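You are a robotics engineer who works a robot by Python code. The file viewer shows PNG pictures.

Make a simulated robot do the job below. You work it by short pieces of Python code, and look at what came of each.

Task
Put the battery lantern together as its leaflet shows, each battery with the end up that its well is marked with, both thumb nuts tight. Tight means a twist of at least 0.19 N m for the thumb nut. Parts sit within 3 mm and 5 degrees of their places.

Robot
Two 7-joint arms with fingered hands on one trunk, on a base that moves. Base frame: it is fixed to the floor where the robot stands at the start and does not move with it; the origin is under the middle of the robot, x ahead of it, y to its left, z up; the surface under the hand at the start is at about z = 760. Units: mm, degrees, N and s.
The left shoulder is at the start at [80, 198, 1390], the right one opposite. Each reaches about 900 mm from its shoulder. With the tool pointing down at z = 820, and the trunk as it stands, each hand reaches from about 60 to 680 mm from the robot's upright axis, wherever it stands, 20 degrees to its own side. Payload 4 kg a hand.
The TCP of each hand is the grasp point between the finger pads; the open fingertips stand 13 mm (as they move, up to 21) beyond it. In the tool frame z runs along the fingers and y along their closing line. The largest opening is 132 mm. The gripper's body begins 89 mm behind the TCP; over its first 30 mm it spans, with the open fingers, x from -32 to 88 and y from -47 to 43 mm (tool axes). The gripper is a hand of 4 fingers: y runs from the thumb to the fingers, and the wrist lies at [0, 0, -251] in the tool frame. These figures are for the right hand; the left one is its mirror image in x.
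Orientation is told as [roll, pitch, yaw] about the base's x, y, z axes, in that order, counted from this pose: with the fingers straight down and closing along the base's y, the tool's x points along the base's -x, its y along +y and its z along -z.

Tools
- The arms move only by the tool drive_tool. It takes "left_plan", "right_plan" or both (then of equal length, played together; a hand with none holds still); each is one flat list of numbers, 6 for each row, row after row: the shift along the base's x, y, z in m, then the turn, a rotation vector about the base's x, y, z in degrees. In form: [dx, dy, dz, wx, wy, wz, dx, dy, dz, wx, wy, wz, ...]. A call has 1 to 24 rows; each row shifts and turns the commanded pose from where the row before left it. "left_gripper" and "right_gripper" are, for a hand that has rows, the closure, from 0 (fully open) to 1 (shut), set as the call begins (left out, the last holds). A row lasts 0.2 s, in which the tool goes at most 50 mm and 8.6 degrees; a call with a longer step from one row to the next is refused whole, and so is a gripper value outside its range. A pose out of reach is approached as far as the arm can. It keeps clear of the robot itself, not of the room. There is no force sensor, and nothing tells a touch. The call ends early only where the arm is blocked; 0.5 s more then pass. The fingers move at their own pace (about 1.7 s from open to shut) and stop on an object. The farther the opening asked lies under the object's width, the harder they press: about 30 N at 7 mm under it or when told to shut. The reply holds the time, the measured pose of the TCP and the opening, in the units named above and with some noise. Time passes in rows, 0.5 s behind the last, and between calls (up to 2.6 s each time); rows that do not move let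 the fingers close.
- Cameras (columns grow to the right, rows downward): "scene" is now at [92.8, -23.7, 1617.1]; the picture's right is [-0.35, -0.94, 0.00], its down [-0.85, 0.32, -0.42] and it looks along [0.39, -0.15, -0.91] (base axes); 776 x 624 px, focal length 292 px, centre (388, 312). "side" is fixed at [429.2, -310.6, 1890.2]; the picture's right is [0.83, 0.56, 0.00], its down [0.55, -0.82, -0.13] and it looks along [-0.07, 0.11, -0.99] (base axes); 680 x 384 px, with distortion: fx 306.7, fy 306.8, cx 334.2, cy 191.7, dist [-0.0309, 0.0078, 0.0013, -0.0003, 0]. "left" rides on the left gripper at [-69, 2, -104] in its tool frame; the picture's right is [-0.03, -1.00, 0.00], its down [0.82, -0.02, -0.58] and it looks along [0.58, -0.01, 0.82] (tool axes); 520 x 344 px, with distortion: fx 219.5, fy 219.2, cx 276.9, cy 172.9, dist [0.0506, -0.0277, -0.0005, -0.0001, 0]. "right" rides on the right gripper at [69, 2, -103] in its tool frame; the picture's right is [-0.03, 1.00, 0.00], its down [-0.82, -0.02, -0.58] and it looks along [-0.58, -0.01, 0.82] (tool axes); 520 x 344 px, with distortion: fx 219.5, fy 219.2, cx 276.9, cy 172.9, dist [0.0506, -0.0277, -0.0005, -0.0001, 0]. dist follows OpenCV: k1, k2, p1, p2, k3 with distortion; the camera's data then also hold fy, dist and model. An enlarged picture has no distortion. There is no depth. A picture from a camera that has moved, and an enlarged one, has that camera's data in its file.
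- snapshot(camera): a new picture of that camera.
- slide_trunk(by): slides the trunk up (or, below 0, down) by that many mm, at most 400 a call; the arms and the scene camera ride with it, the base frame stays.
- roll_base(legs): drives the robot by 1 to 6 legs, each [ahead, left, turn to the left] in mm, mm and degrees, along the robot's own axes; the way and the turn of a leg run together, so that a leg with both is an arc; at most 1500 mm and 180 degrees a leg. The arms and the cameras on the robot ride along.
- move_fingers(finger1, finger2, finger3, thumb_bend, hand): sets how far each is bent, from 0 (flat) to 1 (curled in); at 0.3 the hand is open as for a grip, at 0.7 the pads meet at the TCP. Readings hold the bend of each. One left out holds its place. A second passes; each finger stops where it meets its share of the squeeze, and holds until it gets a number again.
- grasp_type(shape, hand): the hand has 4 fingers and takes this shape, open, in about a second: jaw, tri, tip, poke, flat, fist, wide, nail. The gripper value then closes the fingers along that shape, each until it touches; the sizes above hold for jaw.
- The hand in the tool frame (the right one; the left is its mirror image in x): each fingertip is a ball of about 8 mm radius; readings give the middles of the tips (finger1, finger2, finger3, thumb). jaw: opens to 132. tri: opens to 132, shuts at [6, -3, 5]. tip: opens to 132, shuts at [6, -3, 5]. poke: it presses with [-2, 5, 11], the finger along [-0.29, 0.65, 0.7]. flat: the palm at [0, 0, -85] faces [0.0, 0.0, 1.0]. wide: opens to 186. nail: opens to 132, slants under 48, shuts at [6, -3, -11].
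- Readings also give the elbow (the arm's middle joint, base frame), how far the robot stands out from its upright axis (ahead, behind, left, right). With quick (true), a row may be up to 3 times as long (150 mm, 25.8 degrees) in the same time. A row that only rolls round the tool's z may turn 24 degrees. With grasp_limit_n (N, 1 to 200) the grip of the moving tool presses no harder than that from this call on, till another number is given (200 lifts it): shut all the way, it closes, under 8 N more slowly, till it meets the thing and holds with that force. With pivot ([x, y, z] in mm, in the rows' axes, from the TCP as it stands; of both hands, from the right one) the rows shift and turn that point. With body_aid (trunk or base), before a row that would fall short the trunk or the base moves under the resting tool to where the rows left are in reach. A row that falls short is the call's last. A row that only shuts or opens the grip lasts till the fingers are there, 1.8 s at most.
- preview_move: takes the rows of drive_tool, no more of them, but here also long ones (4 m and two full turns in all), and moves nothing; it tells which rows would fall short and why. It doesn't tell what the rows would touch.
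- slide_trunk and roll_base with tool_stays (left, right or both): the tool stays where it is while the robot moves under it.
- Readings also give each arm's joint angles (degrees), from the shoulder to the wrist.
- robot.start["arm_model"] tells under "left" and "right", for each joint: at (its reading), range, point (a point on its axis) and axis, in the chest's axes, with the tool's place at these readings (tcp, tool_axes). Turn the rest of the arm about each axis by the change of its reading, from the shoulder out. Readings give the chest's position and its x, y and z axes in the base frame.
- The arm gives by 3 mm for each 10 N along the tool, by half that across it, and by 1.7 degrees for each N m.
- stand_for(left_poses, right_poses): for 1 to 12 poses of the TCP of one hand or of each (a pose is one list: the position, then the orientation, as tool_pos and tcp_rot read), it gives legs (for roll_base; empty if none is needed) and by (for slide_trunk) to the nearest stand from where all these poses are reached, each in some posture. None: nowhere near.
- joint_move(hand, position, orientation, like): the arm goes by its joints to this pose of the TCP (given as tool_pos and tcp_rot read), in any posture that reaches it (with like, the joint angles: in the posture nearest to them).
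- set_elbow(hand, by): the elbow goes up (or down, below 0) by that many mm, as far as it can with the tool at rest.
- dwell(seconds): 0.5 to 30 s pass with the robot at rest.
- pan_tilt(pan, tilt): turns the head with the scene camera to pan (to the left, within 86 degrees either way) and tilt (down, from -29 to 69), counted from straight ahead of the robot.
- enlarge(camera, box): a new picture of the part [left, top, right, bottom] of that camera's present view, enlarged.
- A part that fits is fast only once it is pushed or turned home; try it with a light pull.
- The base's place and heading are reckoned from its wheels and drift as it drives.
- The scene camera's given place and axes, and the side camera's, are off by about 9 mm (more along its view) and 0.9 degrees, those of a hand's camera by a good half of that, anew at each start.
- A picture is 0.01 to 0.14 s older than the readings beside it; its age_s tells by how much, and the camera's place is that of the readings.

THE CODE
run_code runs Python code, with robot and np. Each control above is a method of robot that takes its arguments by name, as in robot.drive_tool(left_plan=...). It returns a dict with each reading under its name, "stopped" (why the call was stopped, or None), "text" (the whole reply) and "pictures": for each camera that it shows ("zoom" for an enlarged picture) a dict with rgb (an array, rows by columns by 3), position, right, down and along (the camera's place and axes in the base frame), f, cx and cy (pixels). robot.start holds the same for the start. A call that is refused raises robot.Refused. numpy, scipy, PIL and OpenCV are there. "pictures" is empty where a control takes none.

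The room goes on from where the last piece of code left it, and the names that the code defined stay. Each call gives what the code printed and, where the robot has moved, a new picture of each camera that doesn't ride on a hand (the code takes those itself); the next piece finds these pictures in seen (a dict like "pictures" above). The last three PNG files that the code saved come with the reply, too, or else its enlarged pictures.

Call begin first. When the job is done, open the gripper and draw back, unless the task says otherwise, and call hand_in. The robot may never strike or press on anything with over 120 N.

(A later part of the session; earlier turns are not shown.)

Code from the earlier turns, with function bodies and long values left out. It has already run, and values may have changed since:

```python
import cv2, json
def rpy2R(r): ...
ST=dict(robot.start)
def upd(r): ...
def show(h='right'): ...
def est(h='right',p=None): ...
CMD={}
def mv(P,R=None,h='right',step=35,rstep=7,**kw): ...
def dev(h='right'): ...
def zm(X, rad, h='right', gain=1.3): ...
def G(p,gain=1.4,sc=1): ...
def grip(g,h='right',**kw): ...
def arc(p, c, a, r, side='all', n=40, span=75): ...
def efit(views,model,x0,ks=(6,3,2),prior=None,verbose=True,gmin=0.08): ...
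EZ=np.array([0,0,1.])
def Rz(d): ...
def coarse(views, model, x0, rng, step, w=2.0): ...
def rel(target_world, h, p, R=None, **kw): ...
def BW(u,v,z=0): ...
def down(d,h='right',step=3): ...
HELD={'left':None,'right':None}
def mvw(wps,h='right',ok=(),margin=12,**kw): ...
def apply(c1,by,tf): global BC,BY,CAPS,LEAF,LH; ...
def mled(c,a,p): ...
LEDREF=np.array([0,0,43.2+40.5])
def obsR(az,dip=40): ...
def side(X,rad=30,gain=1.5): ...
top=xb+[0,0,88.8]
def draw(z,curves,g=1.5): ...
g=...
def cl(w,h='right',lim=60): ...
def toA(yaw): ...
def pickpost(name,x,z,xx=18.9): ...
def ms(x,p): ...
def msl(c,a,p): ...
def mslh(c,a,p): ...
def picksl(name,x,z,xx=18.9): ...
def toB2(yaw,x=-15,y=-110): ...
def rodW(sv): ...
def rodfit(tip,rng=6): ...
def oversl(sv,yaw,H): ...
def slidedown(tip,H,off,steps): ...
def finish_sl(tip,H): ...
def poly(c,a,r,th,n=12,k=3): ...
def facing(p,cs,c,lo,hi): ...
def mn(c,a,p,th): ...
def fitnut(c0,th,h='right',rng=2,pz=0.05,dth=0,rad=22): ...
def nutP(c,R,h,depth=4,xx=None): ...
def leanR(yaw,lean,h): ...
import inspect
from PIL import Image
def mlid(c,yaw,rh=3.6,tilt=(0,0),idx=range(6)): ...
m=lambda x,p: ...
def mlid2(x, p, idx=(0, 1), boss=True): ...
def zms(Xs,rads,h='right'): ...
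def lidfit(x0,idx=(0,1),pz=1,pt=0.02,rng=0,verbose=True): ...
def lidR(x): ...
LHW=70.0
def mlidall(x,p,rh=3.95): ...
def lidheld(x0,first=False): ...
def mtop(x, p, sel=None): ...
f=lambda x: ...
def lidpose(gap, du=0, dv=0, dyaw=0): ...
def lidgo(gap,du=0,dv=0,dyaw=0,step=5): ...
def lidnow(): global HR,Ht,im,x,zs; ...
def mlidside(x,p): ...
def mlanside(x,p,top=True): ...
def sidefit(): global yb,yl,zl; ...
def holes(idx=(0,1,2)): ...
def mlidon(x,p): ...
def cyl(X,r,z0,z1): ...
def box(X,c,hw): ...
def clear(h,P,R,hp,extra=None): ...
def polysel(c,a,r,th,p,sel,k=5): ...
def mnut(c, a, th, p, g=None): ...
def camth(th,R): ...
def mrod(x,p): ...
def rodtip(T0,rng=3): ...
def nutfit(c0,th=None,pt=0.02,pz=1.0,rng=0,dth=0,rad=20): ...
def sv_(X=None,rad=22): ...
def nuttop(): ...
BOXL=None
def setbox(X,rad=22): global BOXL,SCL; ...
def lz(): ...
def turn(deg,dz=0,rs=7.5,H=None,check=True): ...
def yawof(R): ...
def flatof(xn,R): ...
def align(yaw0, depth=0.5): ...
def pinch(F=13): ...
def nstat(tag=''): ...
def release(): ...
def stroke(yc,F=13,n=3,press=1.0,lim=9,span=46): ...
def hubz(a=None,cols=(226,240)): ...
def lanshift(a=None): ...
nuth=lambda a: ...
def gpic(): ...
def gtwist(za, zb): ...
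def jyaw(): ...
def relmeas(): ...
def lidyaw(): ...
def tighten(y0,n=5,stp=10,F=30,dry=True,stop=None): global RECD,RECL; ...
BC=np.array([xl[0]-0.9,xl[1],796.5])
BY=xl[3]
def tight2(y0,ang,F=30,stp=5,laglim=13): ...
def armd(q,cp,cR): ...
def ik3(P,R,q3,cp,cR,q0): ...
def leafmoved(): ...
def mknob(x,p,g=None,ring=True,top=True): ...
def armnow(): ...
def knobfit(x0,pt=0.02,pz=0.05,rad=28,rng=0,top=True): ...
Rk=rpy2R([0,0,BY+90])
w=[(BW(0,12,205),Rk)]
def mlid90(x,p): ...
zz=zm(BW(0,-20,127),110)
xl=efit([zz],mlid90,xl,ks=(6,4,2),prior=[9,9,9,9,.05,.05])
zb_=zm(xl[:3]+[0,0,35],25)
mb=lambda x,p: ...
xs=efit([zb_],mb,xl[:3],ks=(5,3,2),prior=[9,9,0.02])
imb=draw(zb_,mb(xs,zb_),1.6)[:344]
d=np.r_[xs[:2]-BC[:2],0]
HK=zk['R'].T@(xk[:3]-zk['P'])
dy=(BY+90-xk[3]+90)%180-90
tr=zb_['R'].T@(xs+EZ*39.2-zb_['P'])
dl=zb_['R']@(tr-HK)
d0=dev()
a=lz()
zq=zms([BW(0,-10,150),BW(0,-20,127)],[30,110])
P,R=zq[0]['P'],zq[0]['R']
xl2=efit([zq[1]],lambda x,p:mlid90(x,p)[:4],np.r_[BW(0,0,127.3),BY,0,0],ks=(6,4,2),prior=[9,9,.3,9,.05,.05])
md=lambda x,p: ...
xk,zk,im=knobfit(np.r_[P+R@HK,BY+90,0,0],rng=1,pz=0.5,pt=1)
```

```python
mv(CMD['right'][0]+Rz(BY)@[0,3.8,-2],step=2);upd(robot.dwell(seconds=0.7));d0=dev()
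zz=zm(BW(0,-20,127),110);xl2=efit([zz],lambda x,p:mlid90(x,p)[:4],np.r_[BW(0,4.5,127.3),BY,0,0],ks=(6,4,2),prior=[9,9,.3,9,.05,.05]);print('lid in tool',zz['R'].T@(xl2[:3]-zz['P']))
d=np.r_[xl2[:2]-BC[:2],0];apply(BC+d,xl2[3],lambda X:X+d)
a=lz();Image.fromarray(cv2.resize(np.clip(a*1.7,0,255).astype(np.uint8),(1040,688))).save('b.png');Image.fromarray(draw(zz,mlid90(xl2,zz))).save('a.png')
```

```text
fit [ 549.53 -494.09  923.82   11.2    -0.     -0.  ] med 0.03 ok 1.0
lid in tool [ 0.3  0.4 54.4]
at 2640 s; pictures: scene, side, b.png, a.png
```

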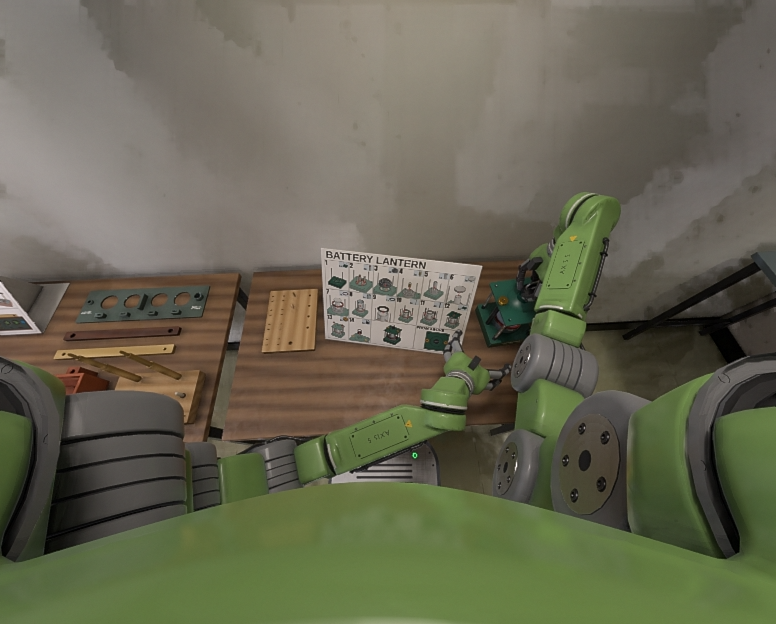

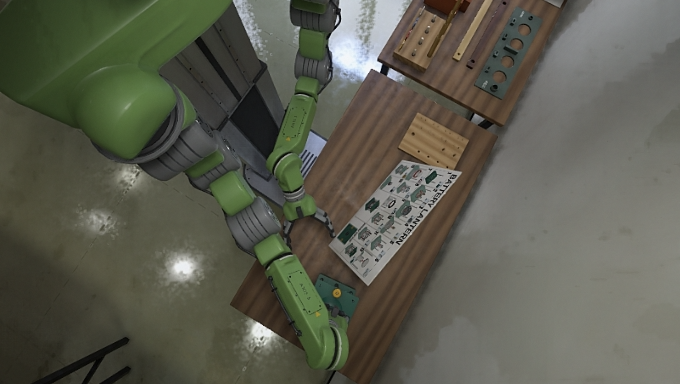

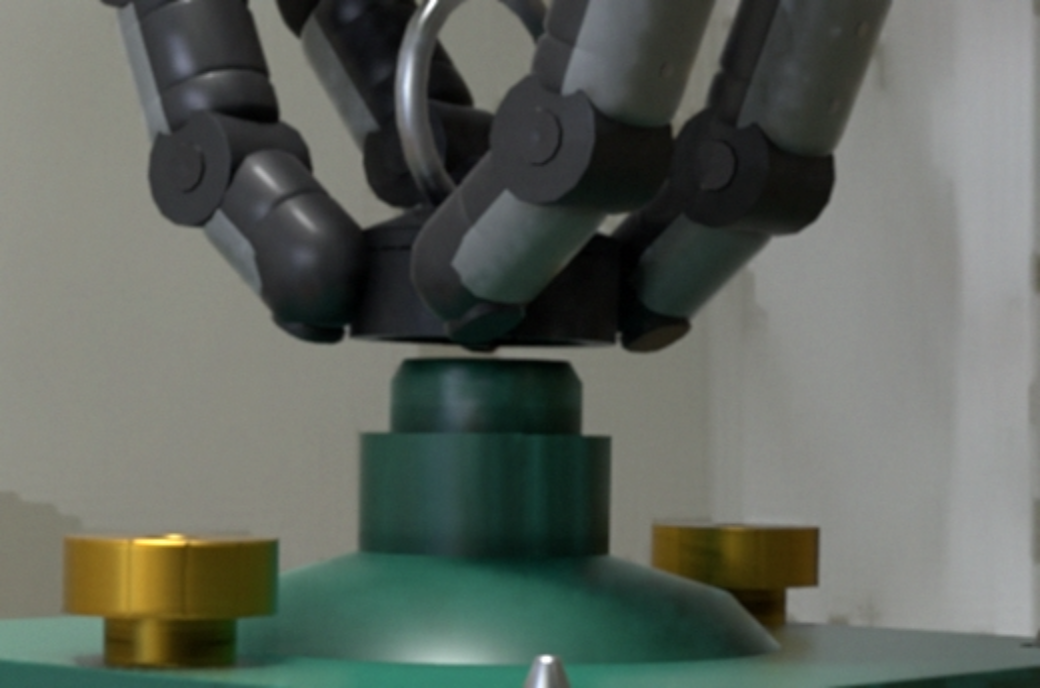

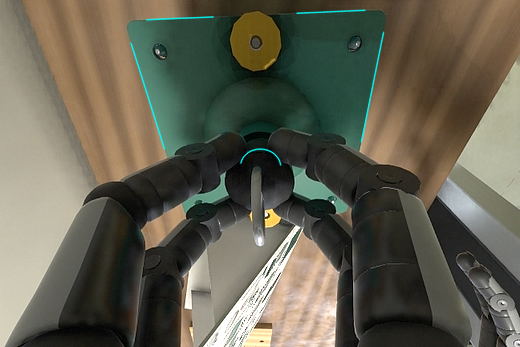

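```python
mv(CMD['right'][0]+Rz(BY)@[0,-0.4,-3],step=1.5);upd(robot.dwell(seconds=0.5));o=[];tot=3
def kb(a):
    g=(a[:,255:285,1]-a[:,255:285,0]).mean(1);return g
for i in range(5):
    down(2.2,step=1.1);tot+=2.2;dv=dev()-d0;print(round(tot,1),dv,ST['right_fingertips']);o.append(lz()[90:300,130:360])
    if dv[2]>2.5:break
Image.fromarray(np.clip(np.hstack(o)*2.2,0,255).astype(np.uint8)).save('a.png')
a=lz();Image.fromarray(cv2.resize(np.clip(a*2.2,0,255).astype(np.uint8),(1040,688))).save('b.png')
```

```text
5.2 [-1.2 -1.2  0.6 -0.1  0.   0. ] [[18.6, 12.7, 3.9], [-17.5, 14.8, 4.3], [-18.1, -13.0, 4.1], [17.9, -12.5, 3.6]]
7.4 [-0.1 -1.3  0.  -0.  -0.   0. ] [[18.6, 12.7, 3.9], [-17.5, 14.8, 4.3], [-18.1, -13.0, 4.1], [17.9, -12.5, 3.6]]
9.6 [ 0.3 -1.2  0.9 -0.   0.   0. ] [[18.6, 12.7, 3.9], [-17.5, 14.8, 4.3], [-18.1, -13.0, 4.1], [17.9, -12.5, 3.6]]
11.8 [-0.4 -0.5  1.3 -0.1  0.   0. ] [[17.9, 12.1, 4.8], [-17.7, 13.0, 3.6], [-17.8, -9.8, 2.9], [17.8, -9.9, 2.7]]
14.0 [-0.5 -0.6  3.2 -0.2  0.   0. ] [[17.9, 12.1, 4.8], [-17.7, 13.0, 3.6], [-17.8, -9.8, 2.9], [17.7, -10.7, 3.7]]
at 2649 s; pictures: scene, side, a.png, b.png
```

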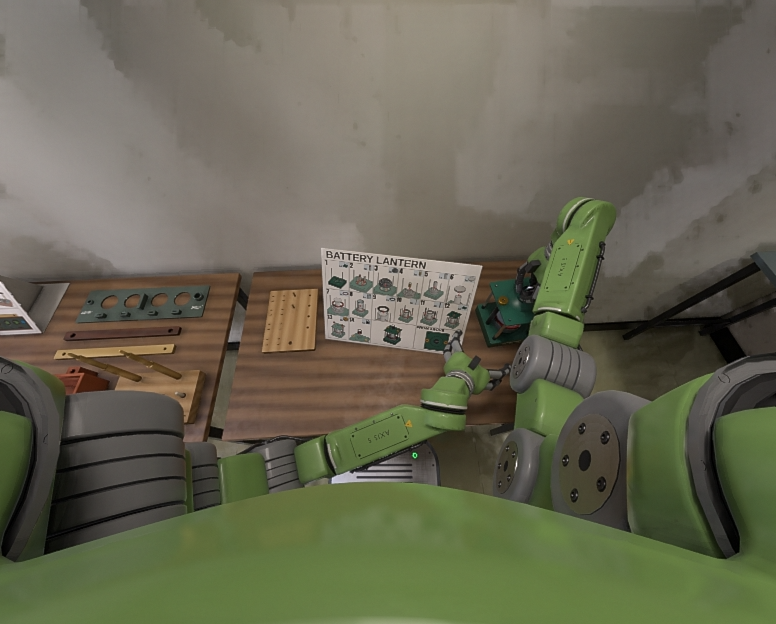

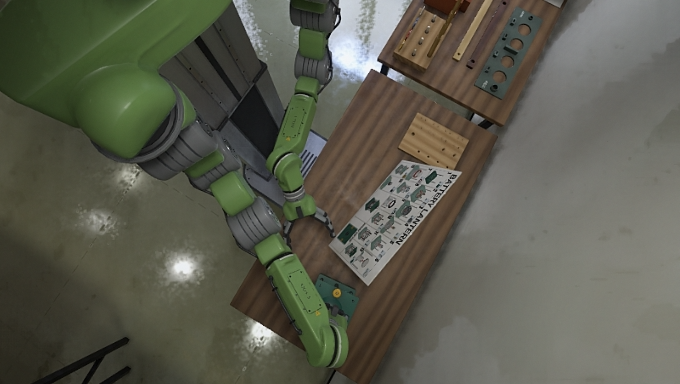

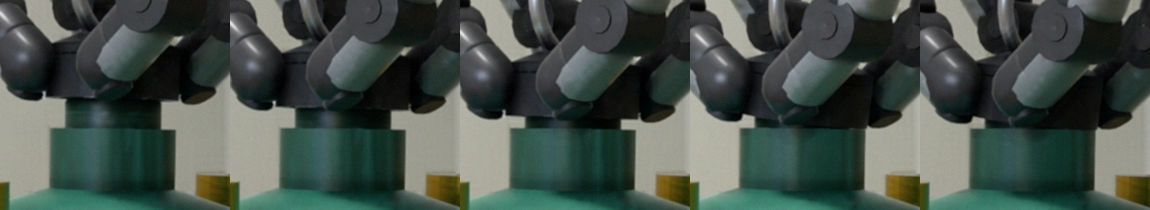

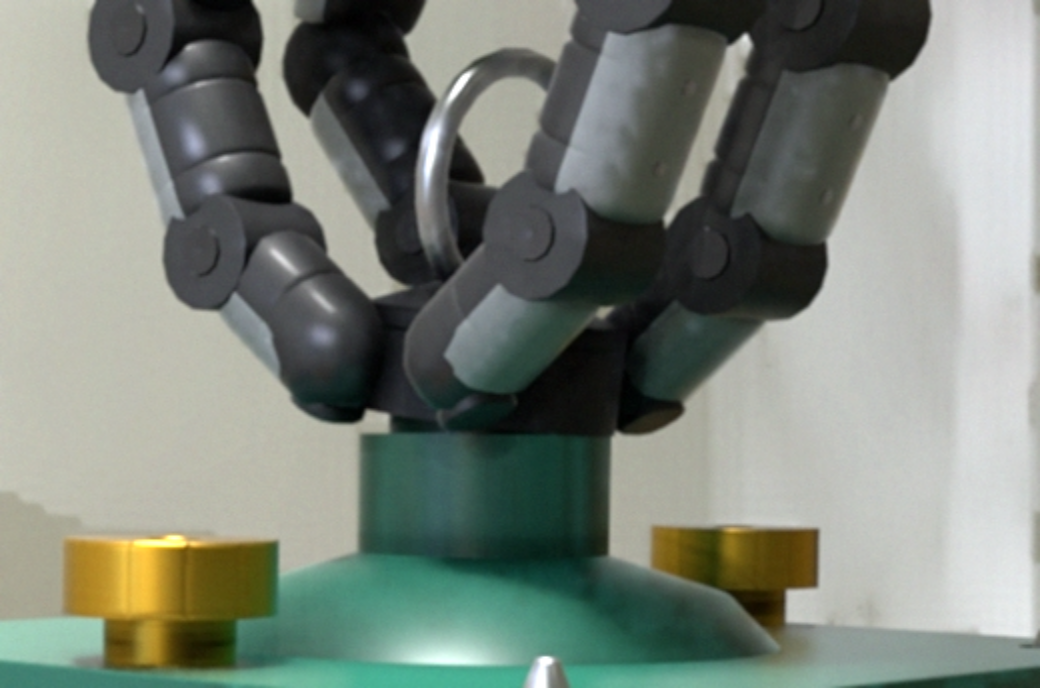

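```python
mv(CMD['right'][0]+[0,0,3],step=1.5);upd(robot.dwell(seconds=0.5));a1=lz()
grip(0.7);upd(robot.dwell(seconds=1));HELD['right']=None;a2=lz()
mv(CMD['right'][0]+[0,0,18],step=5);upd(robot.dwell(seconds=0.7));a3=lz()
xk,zk,im=knobfit(np.r_[BW(0,0,172),BY+90,0,0],rng=2,pz=1,pt=4)
Image.fromarray(np.clip(np.hstack([a1,a2])*2.2,0,255).astype(np.uint8)).save('a.png');Image.fromarray(cv2.resize(np.clip(a3*2.2,0,255).astype(np.uint8),(1040,688))).save('b.png');Image.fromarray(im).save('c.png')
```

```text
knob [ 549.7 -496.4  968.1   99.5    0.2   -0.9] in hand [ 0.8  1.  17.3] ring-hand -2.0
at 2655 s; pictures: scene, side, a.png, b.png, c.png
```

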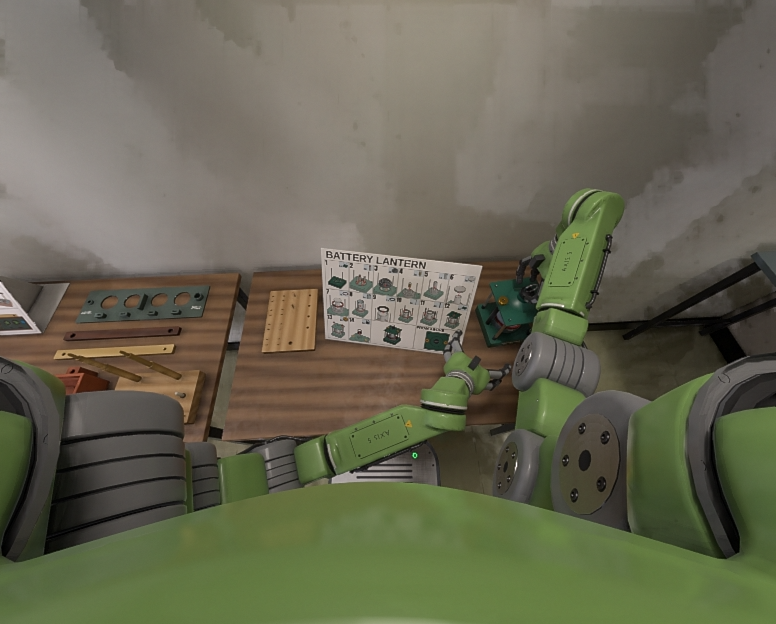

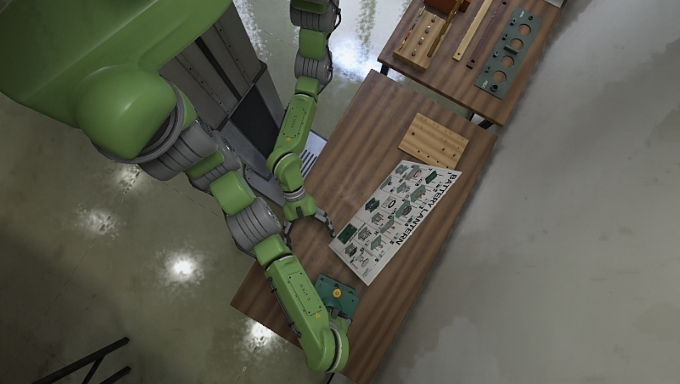

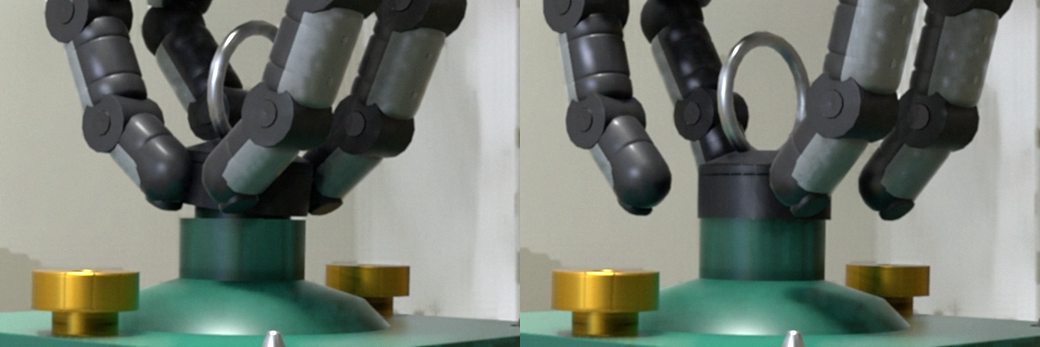

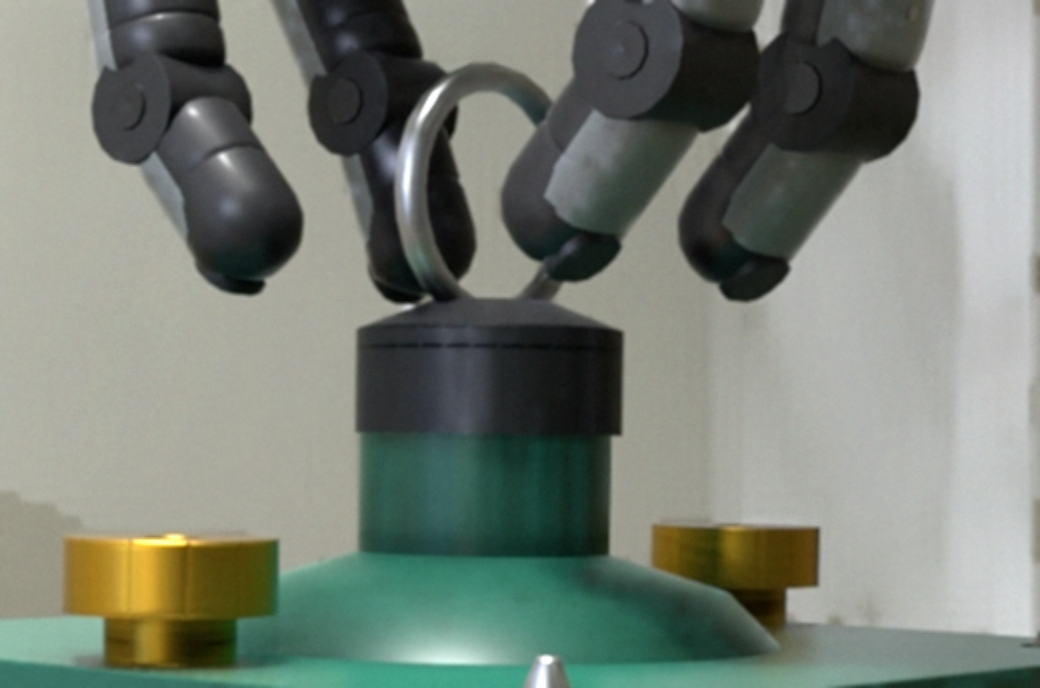

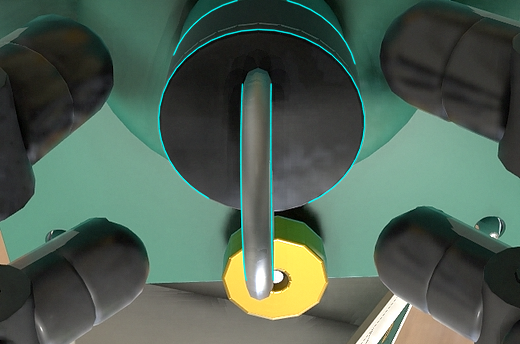

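```python
xk,zk,im=knobfit(np.r_[xk[:4],0,0],pz=1,pt=0.02)
zz=zm(BW(0,-20,127),110);xl2=efit([zz],lambda x,p:mlid90(x,p)[:4],np.r_[BW(0,0,127.3),BY,0,0],ks=(6,4,2),prior=[9,9,.3,9,.05,.05]);print('lid in tool',zz['R'].T@(xl2[:3]-zz['P']),'lid-hand',round(xl2[3]+90-yawof(zz['R']),2))
Image.fromarray(np.hstack([im,draw(zz,mlid90(xl2,zz)[:4])[:344]])).save('a.png')
```

```text
knob [ 549.7 -496.5  968.3   99.5    0.    -0. ] in hand [ 0.8  1.  17.2] ring-hand -2.0
fit [ 549.93 -494.95  923.28   11.12    0.      0.  ] med 0.18 ok 1.0
lid in tool [-0.5  0.5 62.2] lid-hand -0.39
at 2655 s; pictures: a.png
```

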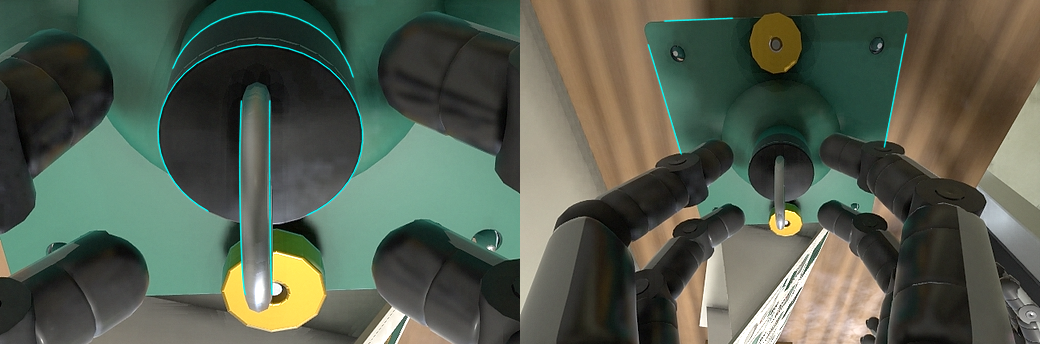

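```python
R=zk['R'];Pp=xk[:3]-R[:,0]*18.2+[0,0,22]
mv(CMD['right'][0]+[0,0,5],step=5);mv(CMD['right'][0]+Pp-zk['P']-[0,0,5],Rz(-1.8)@CMD['right'][1],step=6)
grip(0.93,grasp_limit_n=30);upd(robot.dwell(seconds=1));show();print(ST['right_fingertips']);d0=dev()
z=zm(xk[:3]+[0,0,8],28);a=lz()
Image.fromarray(np.hstack([G(z,1.5)[:344],np.clip(a*2.2,0,255).astype(np.uint8)[:344]])).save('a.png')
```

```text
right pos [ 546.1 -475.8  990.6] rot [ -0.1  -0.2 100.3] open 9.1 q [ 21.5  -3.6  67.4  44.1 127.7 138.  -82.1] t 2659.5
[[18.0, 11.8, 5.2], [-17.9, 12.0, 5.9], [-18.3, -12.4, 5.1], [17.5, -11.7, 4.6]]
at 2660 s; pictures: scene, side, a.png
```

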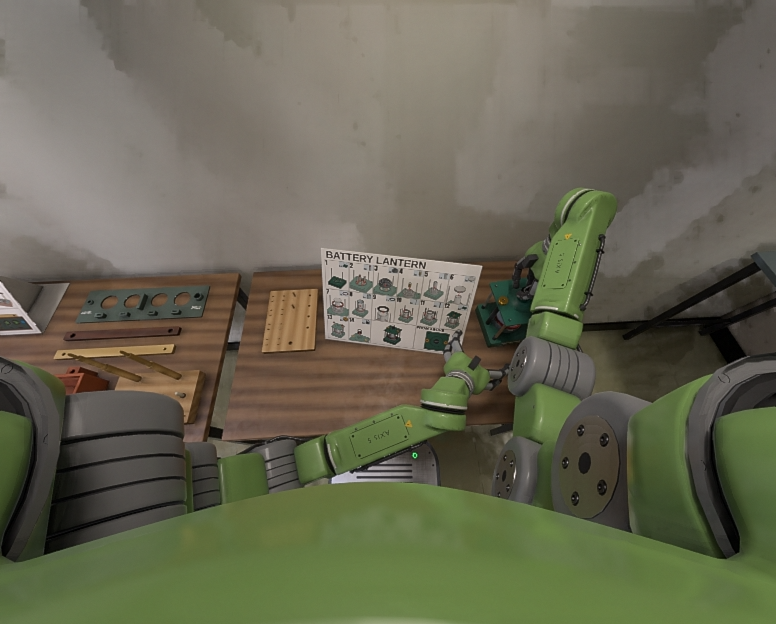

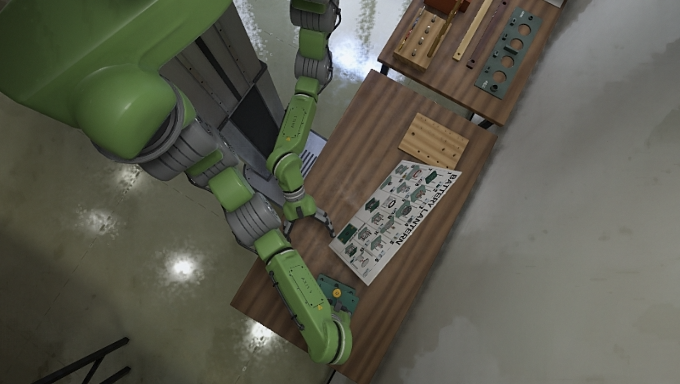

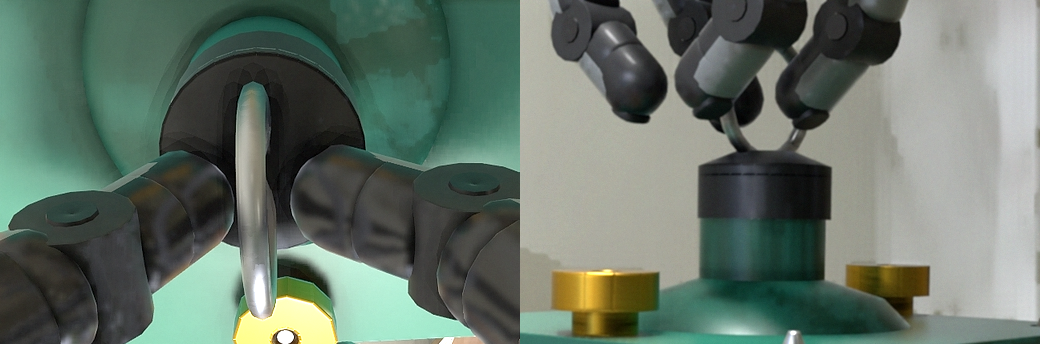

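```python
mv(CMD['right'][0]-R[:,1]*0.7-[0,0,7],step=3);upd(robot.dwell(seconds=0.5));d0=dev();o=[];tot=0
for i in range(7):
    down(2.5,step=1.25);tot+=2.5;dv=dev()-d0;print(tot,dv,ST['right_fingertips'][0],ST['right_fingertips'][3]);o.append(lz()[80:290,150:350])
    if dv[2]>7.5 or ST['right_opening']>16:break
Image.fromarray(np.clip(np.hstack(o)*2.2,0,255).astype(np.uint8)).save('a.png')
mv(CMD['right'][0]+[0,0,tot+4],step=4);upd(robot.dwell(seconds=0.5));a=lz()
Image.fromarray(cv2.resize(np.clip(a*2.2,0,255).astype(np.uint8),(1040,688))).save('b.png')
```

```text
2.5 [-0.3 -0.5  1.3 -0.2  0.  -0.2] [18.0, 11.8, 5.2] [17.5, -11.7, 4.6]
5.0 [-0.4 -0.5  3.7 -0.3 -0.  -0.1] [18.0, 11.8, 5.2] [17.5, -11.7, 4.6]
7.5 [-0.4 -0.3  6.4 -0.5 -0.1 -0.2] [18.0, 11.8, 5.2] [17.5, -11.7, 4.6]
10.0 [-0.4 -0.   8.5 -0.8 -0.3 -0.3] [18.0, 11.8, 5.2] [18.3, -11.9, 5.0]
at 2668 s; pictures: scene, side, a.png, b.png
```

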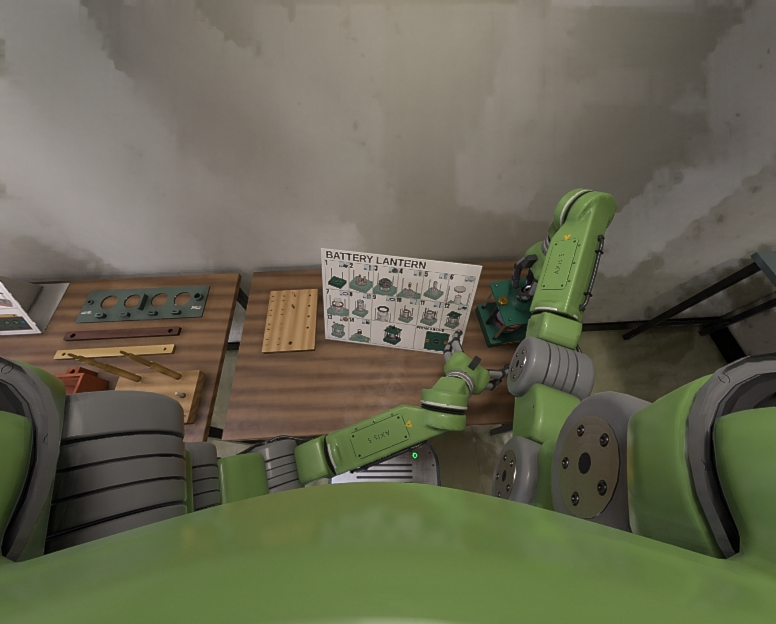

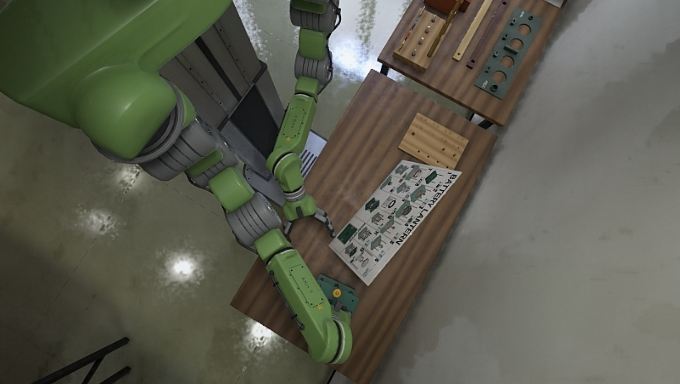

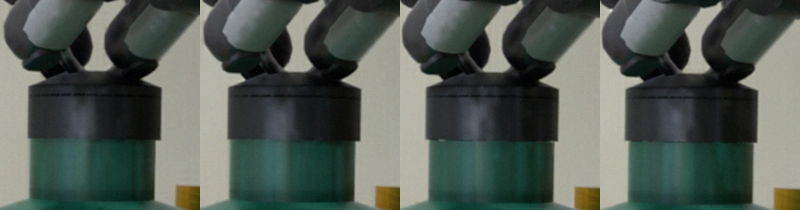

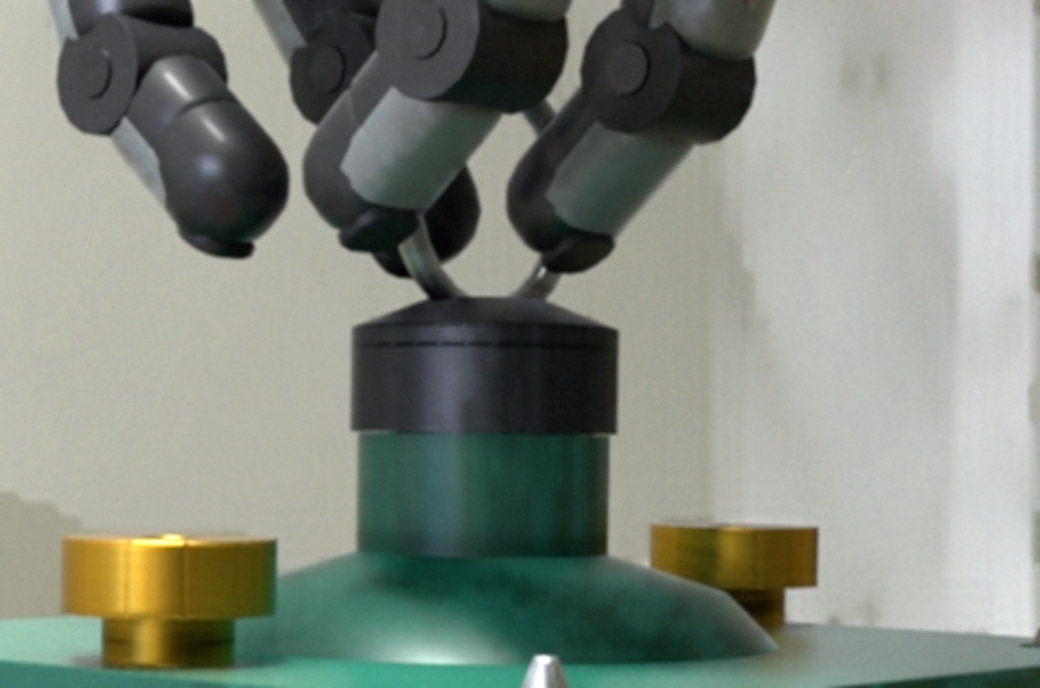

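```python
import glob,os
f=sorted(glob.glob('*.png'));print(len(f),f[:8],f[-8:])
z=robot.enlarge(camera='left',box=BOXL);print({k:(v if k!='pictures' else list(v['zoom'].keys())) for k,v in z.items()})
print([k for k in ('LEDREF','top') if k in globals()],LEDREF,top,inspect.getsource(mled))
```

```text
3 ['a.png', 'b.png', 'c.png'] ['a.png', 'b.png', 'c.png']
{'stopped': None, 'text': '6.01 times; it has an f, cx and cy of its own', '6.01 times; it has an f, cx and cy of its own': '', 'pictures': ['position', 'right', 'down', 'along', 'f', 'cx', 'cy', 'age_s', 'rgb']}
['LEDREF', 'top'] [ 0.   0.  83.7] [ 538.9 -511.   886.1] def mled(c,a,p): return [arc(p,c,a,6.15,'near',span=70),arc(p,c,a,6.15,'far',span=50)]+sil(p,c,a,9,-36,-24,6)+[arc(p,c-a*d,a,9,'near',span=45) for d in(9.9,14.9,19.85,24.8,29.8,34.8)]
at 2668 s; pictures: 7207_zoom.png
```

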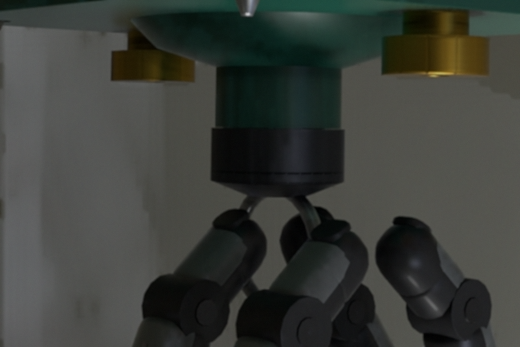

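```python
grip(0.7);upd(robot.dwell(seconds=0.5))
mv(CMD['right'][0]+[0,0,5]+R[:,0]*18.2,step=6);upd(robot.dwell(seconds=0.5))
xk,zk,im=knobfit(np.r_[xk[:4],0,0],rng=1.5,pz=1,pt=0.02)
rel(xk[:3]+[0,0,0.5],'right',zk,step=5);upd(robot.dwell(seconds=0.5));xk,zk,im=knobfit(xk,rng=1,pz=1)
grip(1.0,grasp_limit_n=7);upd(robot.dwell(seconds=1));d0=dev();o=[lz()[60:300,120:370]]
for i in range(2):
    mv(CMD['right'][0]+[0,0,1.5],step=1);upd(robot.dwell(seconds=0.5));print(dev()-d0,ST['right_fingertips']);o.append(lz()[60:300,120:370])
mv(CMD['right'][0]-[0,0,1.5],step=1);grip(0.7);upd(robot.dwell(seconds=0.7));o.append(lz()[60:300,120:370])
Image.fromarray(cv2.resize(np.clip(np.hstack(o)*2.2,0,255).astype(np.uint8),(1500,360))).save('a.png')
```

```text
knob [ 548.6 -495.4  969.7   99.2    0.    -0. ] in hand [ 0.9 -0.5 23.8] ring-hand -0.8
knob [ 548.8 -496.1  968.9   99.4    0.    -0. ] in hand [-0.2 -0.   1.3] ring-hand -0.7
[ 0.9 -0.1 -1.7 -0.1  0.1 -0. ] [[18.3, 13.7, 5.0], [-18.2, 17.1, 4.9], [-18.1, -16.3, 3.2], [19.3, -11.4, 5.0]]
[ 0.8 -0.3  0.1  0.1 -0.1 -0. ] [[18.3, 7.5, 4.1], [-18.4, 13.1, 4.1], [-18.6, -13.6, 4.0], [18.9, -5.5, 3.5]]
at 2681 s; pictures: scene, side, a.png
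```

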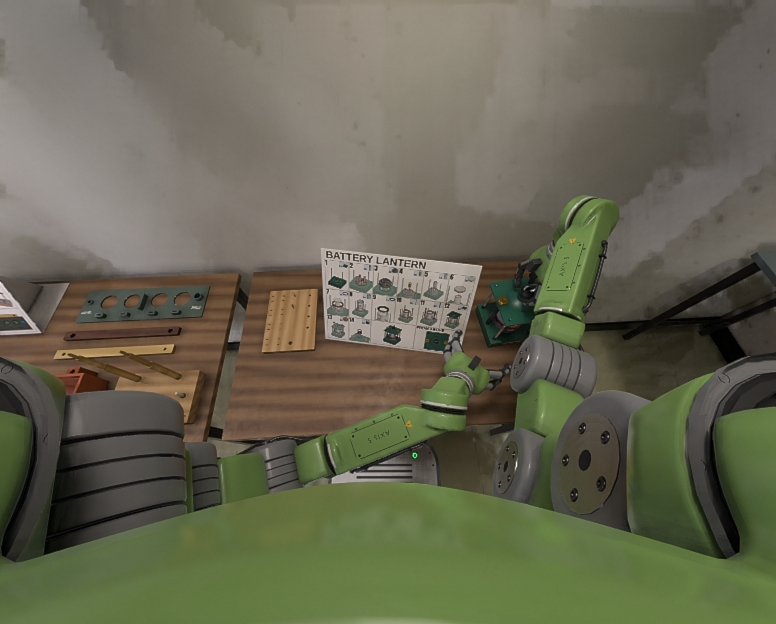

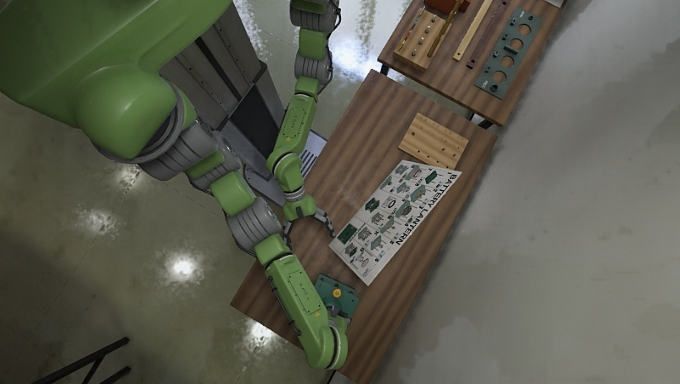

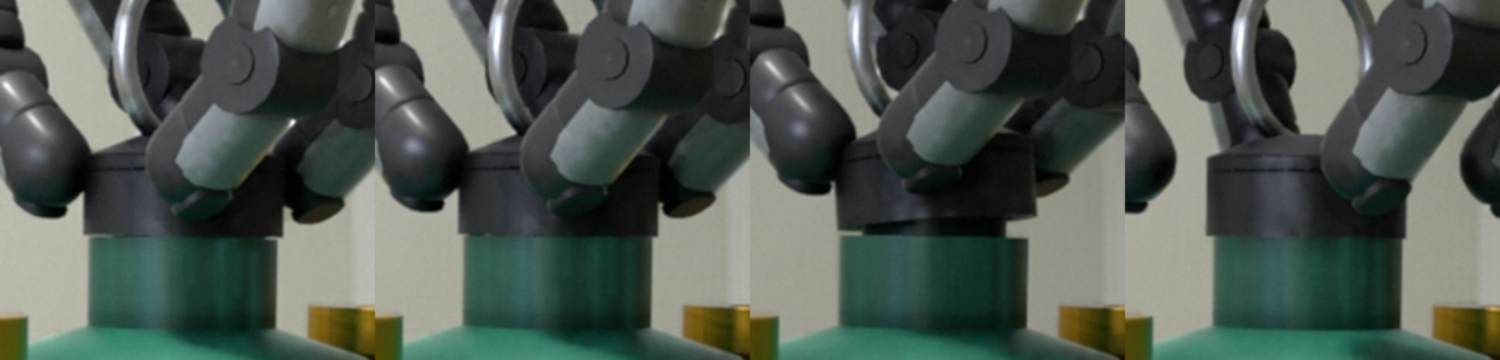

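```python
def crop(): return lz()[100:270,140:350]
def pulltest(steps=(0.7,0.7,0.7),F=7):
    xk_,zk_,im=knobfit(xk,rng=1.5,pz=1)
    rel(xk_[:3]+[0,0,-4.5],'right',zk_,step=3);mv(CMD['right'][0]+[0,0,2.8],step=1.5);upd(robot.dwell(seconds=0.5))
    knobfit(xk_,rng=1,pz=1)
    grip(1.0,grasp_limit_n=F);upd(robot.dwell(seconds=1));d0=dev();o=[crop()];t=0
    for s_ in steps:
        mv(CMD['right'][0]+[0,0,s_],step=1);t+=s_;upd(robot.dwell(seconds=0.5));print(round(t,1),dev()-d0,ST['right_fingertips']);o.append(crop())
    mv(CMD['right'][0]-[0,0,t*0.7],step=1);grip(0.7);upd(robot.dwell(seconds=0.7));o.append(crop())
    Image.fromarray(cv2.resize(np.clip(np.hstack(o)*2.2,0,255).astype(np.uint8),(315*len(o),255))).save('a.png')
pulltest()
```

```text
knob [ 549.4 -495.1  968.3   95.5    0.    -0. ] in hand [-0.5 -0.7  2.9] ring-hand -4.6
knob [ 549.5 -495.2  968.6   95.6    0.    -0. ] in hand [-0.1  0.6 -1.7] ring-hand -4.6
0.7 [ 0.1 -0.  -0.7 -0.  -0.   0. ] [[17.6, 15.5, 5.6], [-17.7, 14.2, 4.6], [-18.0, -14.1, 4.4], [19.4, -12.7, 5.4]]
1.4 [ 0.5 -0.4 -1.3  0.  -0.   0. ] [[17.6, 15.5, 5.6], [-17.7, 14.2, 4.6], [-18.0, -14.1, 4.4], [19.4, -12.7, 5.4]]
2.1 [-0.5 -0.1 -0.8  0.  -0.   0. ] [[17.6, 15.5, 5.6], [-17.7, 14.2, 4.6], [-18.0, -14.1, 4.4], [19.6, -14.4, 4.7]]
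at 2691 s; pictures: scene, side, a.png
```

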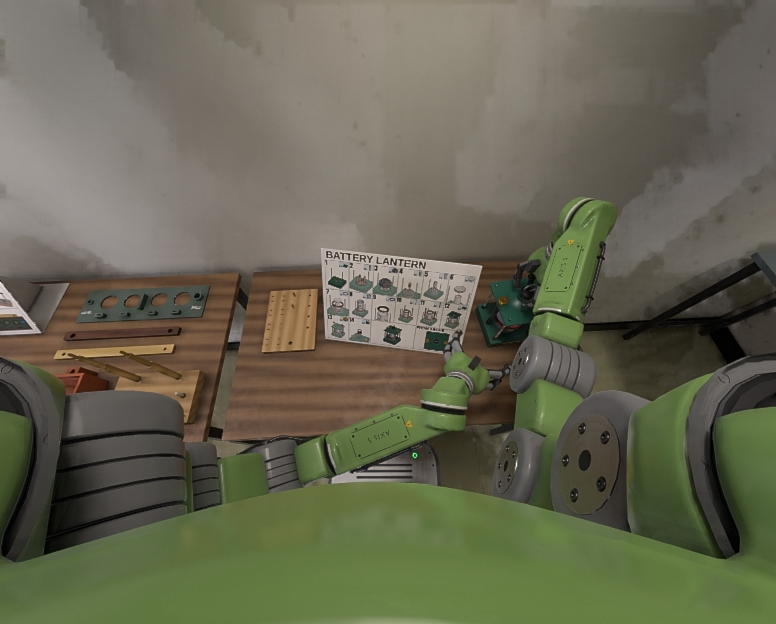

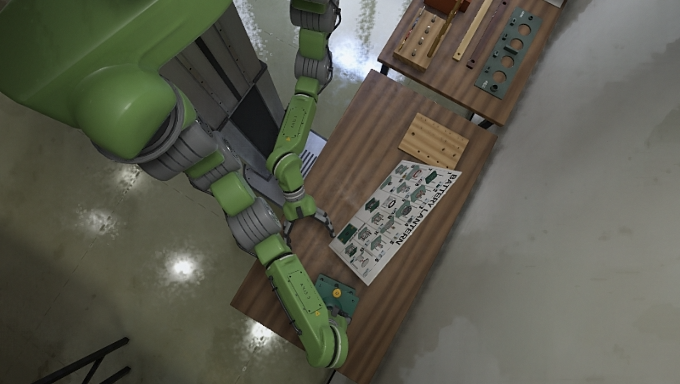

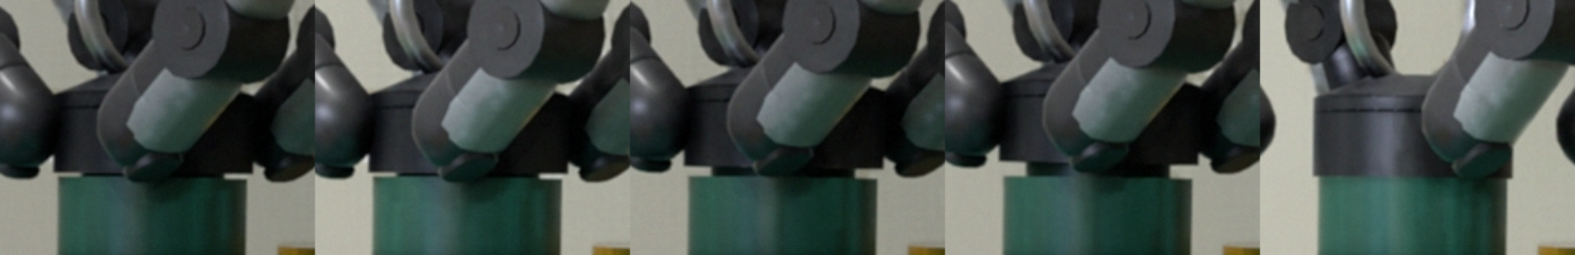

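```python
def ringerr():
    global xk
    xk,zk,im=knobfit(xk,rng=1.5,pz=1)
    zz=zm(BW(0,-20,127),110);xl2=efit([zz],lambda x,p:mlid90(x,p)[:4],np.r_[BW(0,0,127.3),BY,0,0],ks=(6,4,2),prior=[9,9,.3,9,.05,.05],verbose=False)
    e=(xk[3]-yawof(zk['R']))-(xl2[3]+90-yawof(zz['R']));print('ring off the nut line',round(e,1),'lid',xl2[:4]);return e,zk,im
e,zk,im=ringerr()
for it in range(3):
    if abs(e)<1.0:break
    turn(xk[3]-yawof(zk['R']),H=np.zeros(3)) if abs(xk[3]-yawof(zk['R']))>1 else None
    upd(robot.dwell(seconds=0.5));xk,zk,im=knobfit(xk,rng=1,pz=1);rel(xk[:3]+[0,0,-1.0],'right',zk,step=3)
    grip(1.0,grasp_limit_n=7);upd(robot.dwell(seconds=1));x1,_,_=knobfit(xk,rng=1,pz=1)
    turn(-(e+x1[3]-xk[3]),dz=-0.7,rs=2,H=np.zeros(3));upd(robot.dwell(seconds=0.5));grip(0.7);upd(robot.dwell(seconds=0.7))
    xk[3]-=e;e,zk,im=ringerr()
Image.fromarray(im).save('a.png')
```

```text
knob [ 550.  -496.1  969.3   97.4    0.    -0. ] in hand [ 0.7 -0.  -1.1] ring-hand -2.7
ring off the nut line -3.9 lid [ 549.5 -494.7  924.5   11.3]
knob [ 549.5 -495.2  969.3   96.8    0.    -0. ] in hand [ 0.5 -0.  -1.2] ring-hand -0.8
knob [ 550.1 -496.4  969.3  100.3    0.    -0. ] in hand [-0.1  0.4 -2.1] ring-hand 2.7
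knob [ 550.  -496.6  968.7   95.3    0.    -0. ] in hand [ 0.1  0.5 -1.5] ring-hand -2.3
ring off the nut line -6.0 lid [ 549.8 -494.8  923.8   11.2]
knob [ 548.8 -495.1  969.1   94.8    0.    -0. ] in hand [ 0.1  0.5 -1.8] ring-hand -0.7
knob [ 548.9 -496.2  969.2   96.5    0.1   -0. ] in hand [-0.2  0.5 -1.6] ring-hand 0.9
knob [ 548.9 -497.   968.9   99.8    0.1   -0. ] in hand [ 0.2  0.6 -2.2] ring-hand 0.4
ring off the nut line -1.4 lid [ 548.5 -495.3  924.    11.3]
knob [ 548.9 -496.9  968.9   99.7    0.1   -0. ] in hand [ 0.1  0.7 -2.2] ring-hand 0.3
knob [ 549.1 -496.1  969.4   99.3    0.1   -0. ] in hand [-0.3 -1.  -2. ] ring-hand -0.0
knob [ 548.9 -495.7  969.5   99.5    0.1   -0. ] in hand [-0.8 -1.  -1.6] ring-hand -1.8
ring off the nut line -1.6 lid [ 548.6 -494.6  924.6   11.2]
at 2713 s; pictures: scene, side, a.png
```

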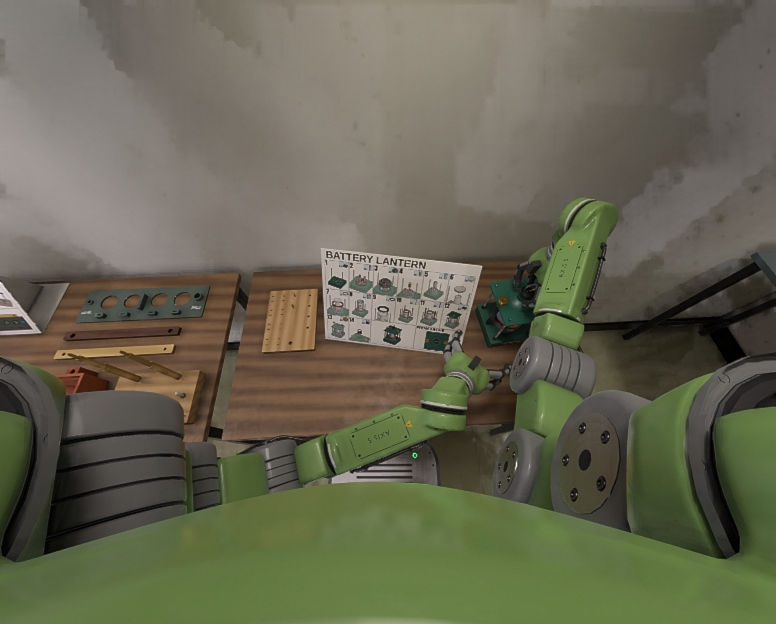

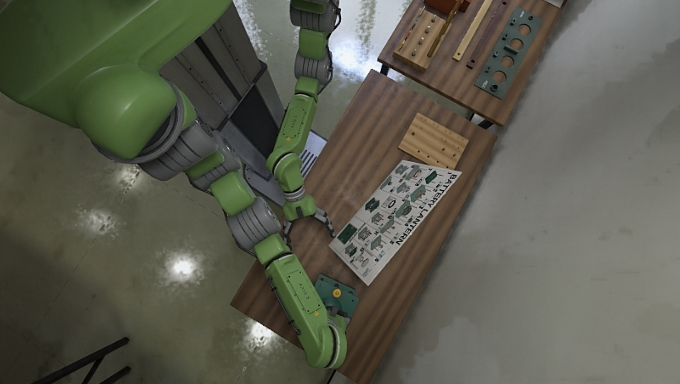

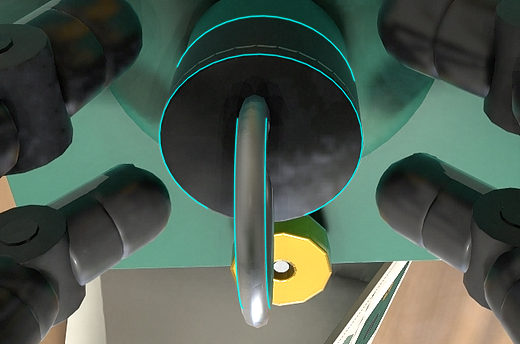

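```python
def seam(): return lz()[190:240,165:325]
R=zk['R'];Pp=xk[:3]-R[:,0]*18.2+[0,0,21]
mv(CMD['right'][0]+[0,0,23],step=6);mv(CMD['right'][0]+Pp-zk['P']-[0,0,23],Rz(xk[3]-yawof(R))@CMD['right'][1],step=6);upd(robot.dwell(seconds=0.5))
xk,zk,im=knobfit(xk,rng=1.5,pz=1);hn=zk['R'].T@(xk[:3]-zk['P'])
mv(CMD['right'][0]+zk['R']@[hn[0]-18.2,hn[1],0]-[0,0,3],step=3)
grip(0.93,grasp_limit_n=30);upd(robot.dwell(seconds=1));d0=dev();o=[seam()];tot=0
for i in range(11):
    down(2.0,step=1.0);tot+=2;dv=dev()-d0;print(tot,dv,ST['right_fingertips'][0],ST['right_fingertips'][3]);o.append(seam())
    if dv[2]>10 or ST['right_opening']>16:break
upd(robot.dwell(seconds=1));o.append(seam())
mv(CMD['right'][0]+[0,0,tot+2],step=3);upd(robot.dwell(seconds=0.5));o.append(seam())
while len(o)%3:o.append(o[-1]*0)
g=np.vstack([np.hstack(o[i:i+3]) for i in range(0,len(o),3)])
Image.fromarray(cv2.resize(np.clip(g*2.2,0,255).astype(np.uint8),None,fx=3,fy=3,interpolation=cv2.INTER_CUBIC)).save('a.png')
```

```text
knob [ 549.5 -495.4  969.4   99.6    0.1   -0. ] in hand [18.   0.  21.5] ring-hand -0.1
2 [ 1.  -1.1  0.5 -0.   0.   0.1] [17.6, 11.6, 5.6] [17.4, -11.6, 5.5]
4 [ 0.1  1.4  0.9 -0.1  0.  -0. ] [17.6, 11.6, 5.6] [18.8, -12.0, 5.4]
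6 [ 0.3  1.3  2.6 -0.1  0.  -0. ] [17.7, 12.6, 5.3] [18.8, -12.0, 5.4]
8 [-0.5  1.4  4.2 -0.4 -0.1  0.1] [17.7, 12.6, 5.3] [18.8, -12.0, 5.4]
10 [-0.8  1.3  6.1 -0.5 -0.1  0. ] [18.6, 12.4, 5.2] [18.8, -12.0, 5.4]
12 [-0.1  0.7  7.8 -0.7 -0.2 -0. ] [18.6, 12.4, 5.2] [18.8, -12.0, 5.4]
right pos [ 546.6 -475.3  982.6] rot [-0.3  0.9 99.5] open 8.2 q [ 20.9  -3.1  64.6  45.9 128.3 136.  -79.6] t 2726.1
time_s: 2726.1
left_tool_pos: [372.7, -349.1, 945.4]
left_tcp_rot: [0.0, 52.1, 142.1]
left_opening: 120.0
left_shape: jaw
left_bend: [0.34, 0.34, 0.34, 0.34]
left_fingertips: [[-18.5, 68.5, 5.1], [17.
Traceback (most recent call last):
  File "code346", line 8, in <module>
    down(2.0,step=1.0);tot+=2;dv=dev()-d0;print(tot,dv,ST['right_fingertips'][0],ST['right_fingertips'][3]);o.append(seam())
    ~~~~^^^^^^^^^^^^^^
  File "code62", line 3, in down
    mv(CMD[h][0]-[0,0,d],None,h,step=step);upd(robot.dwell(seconds=0.5))
    ~~^^^^^^^^^^^^^^^^^^^^^^^^^^^^^^^^^^^^
  File "code12", line 30, in mv
    show(h);print(r['text'][:200]);CMD[h]=pose(h);raise RuntimeError('stopped/far '+str(r['stopped'])+str(e)+str(w))
                                                  ^^^^^^^^^^^^^^^^^^^^^^^^^^^^^^^^^^^^^^^^^^^^^^^^^^^^^^^^^^^^^^^^^^
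RuntimeError: stopped/far None[  0.3  -1.7 -10.1][0.8 0.4 0.2]
at 2726 s; pictures: scene, side, 7343_zoom.png, 7347_zoom.png, 7351_zoom.png
```

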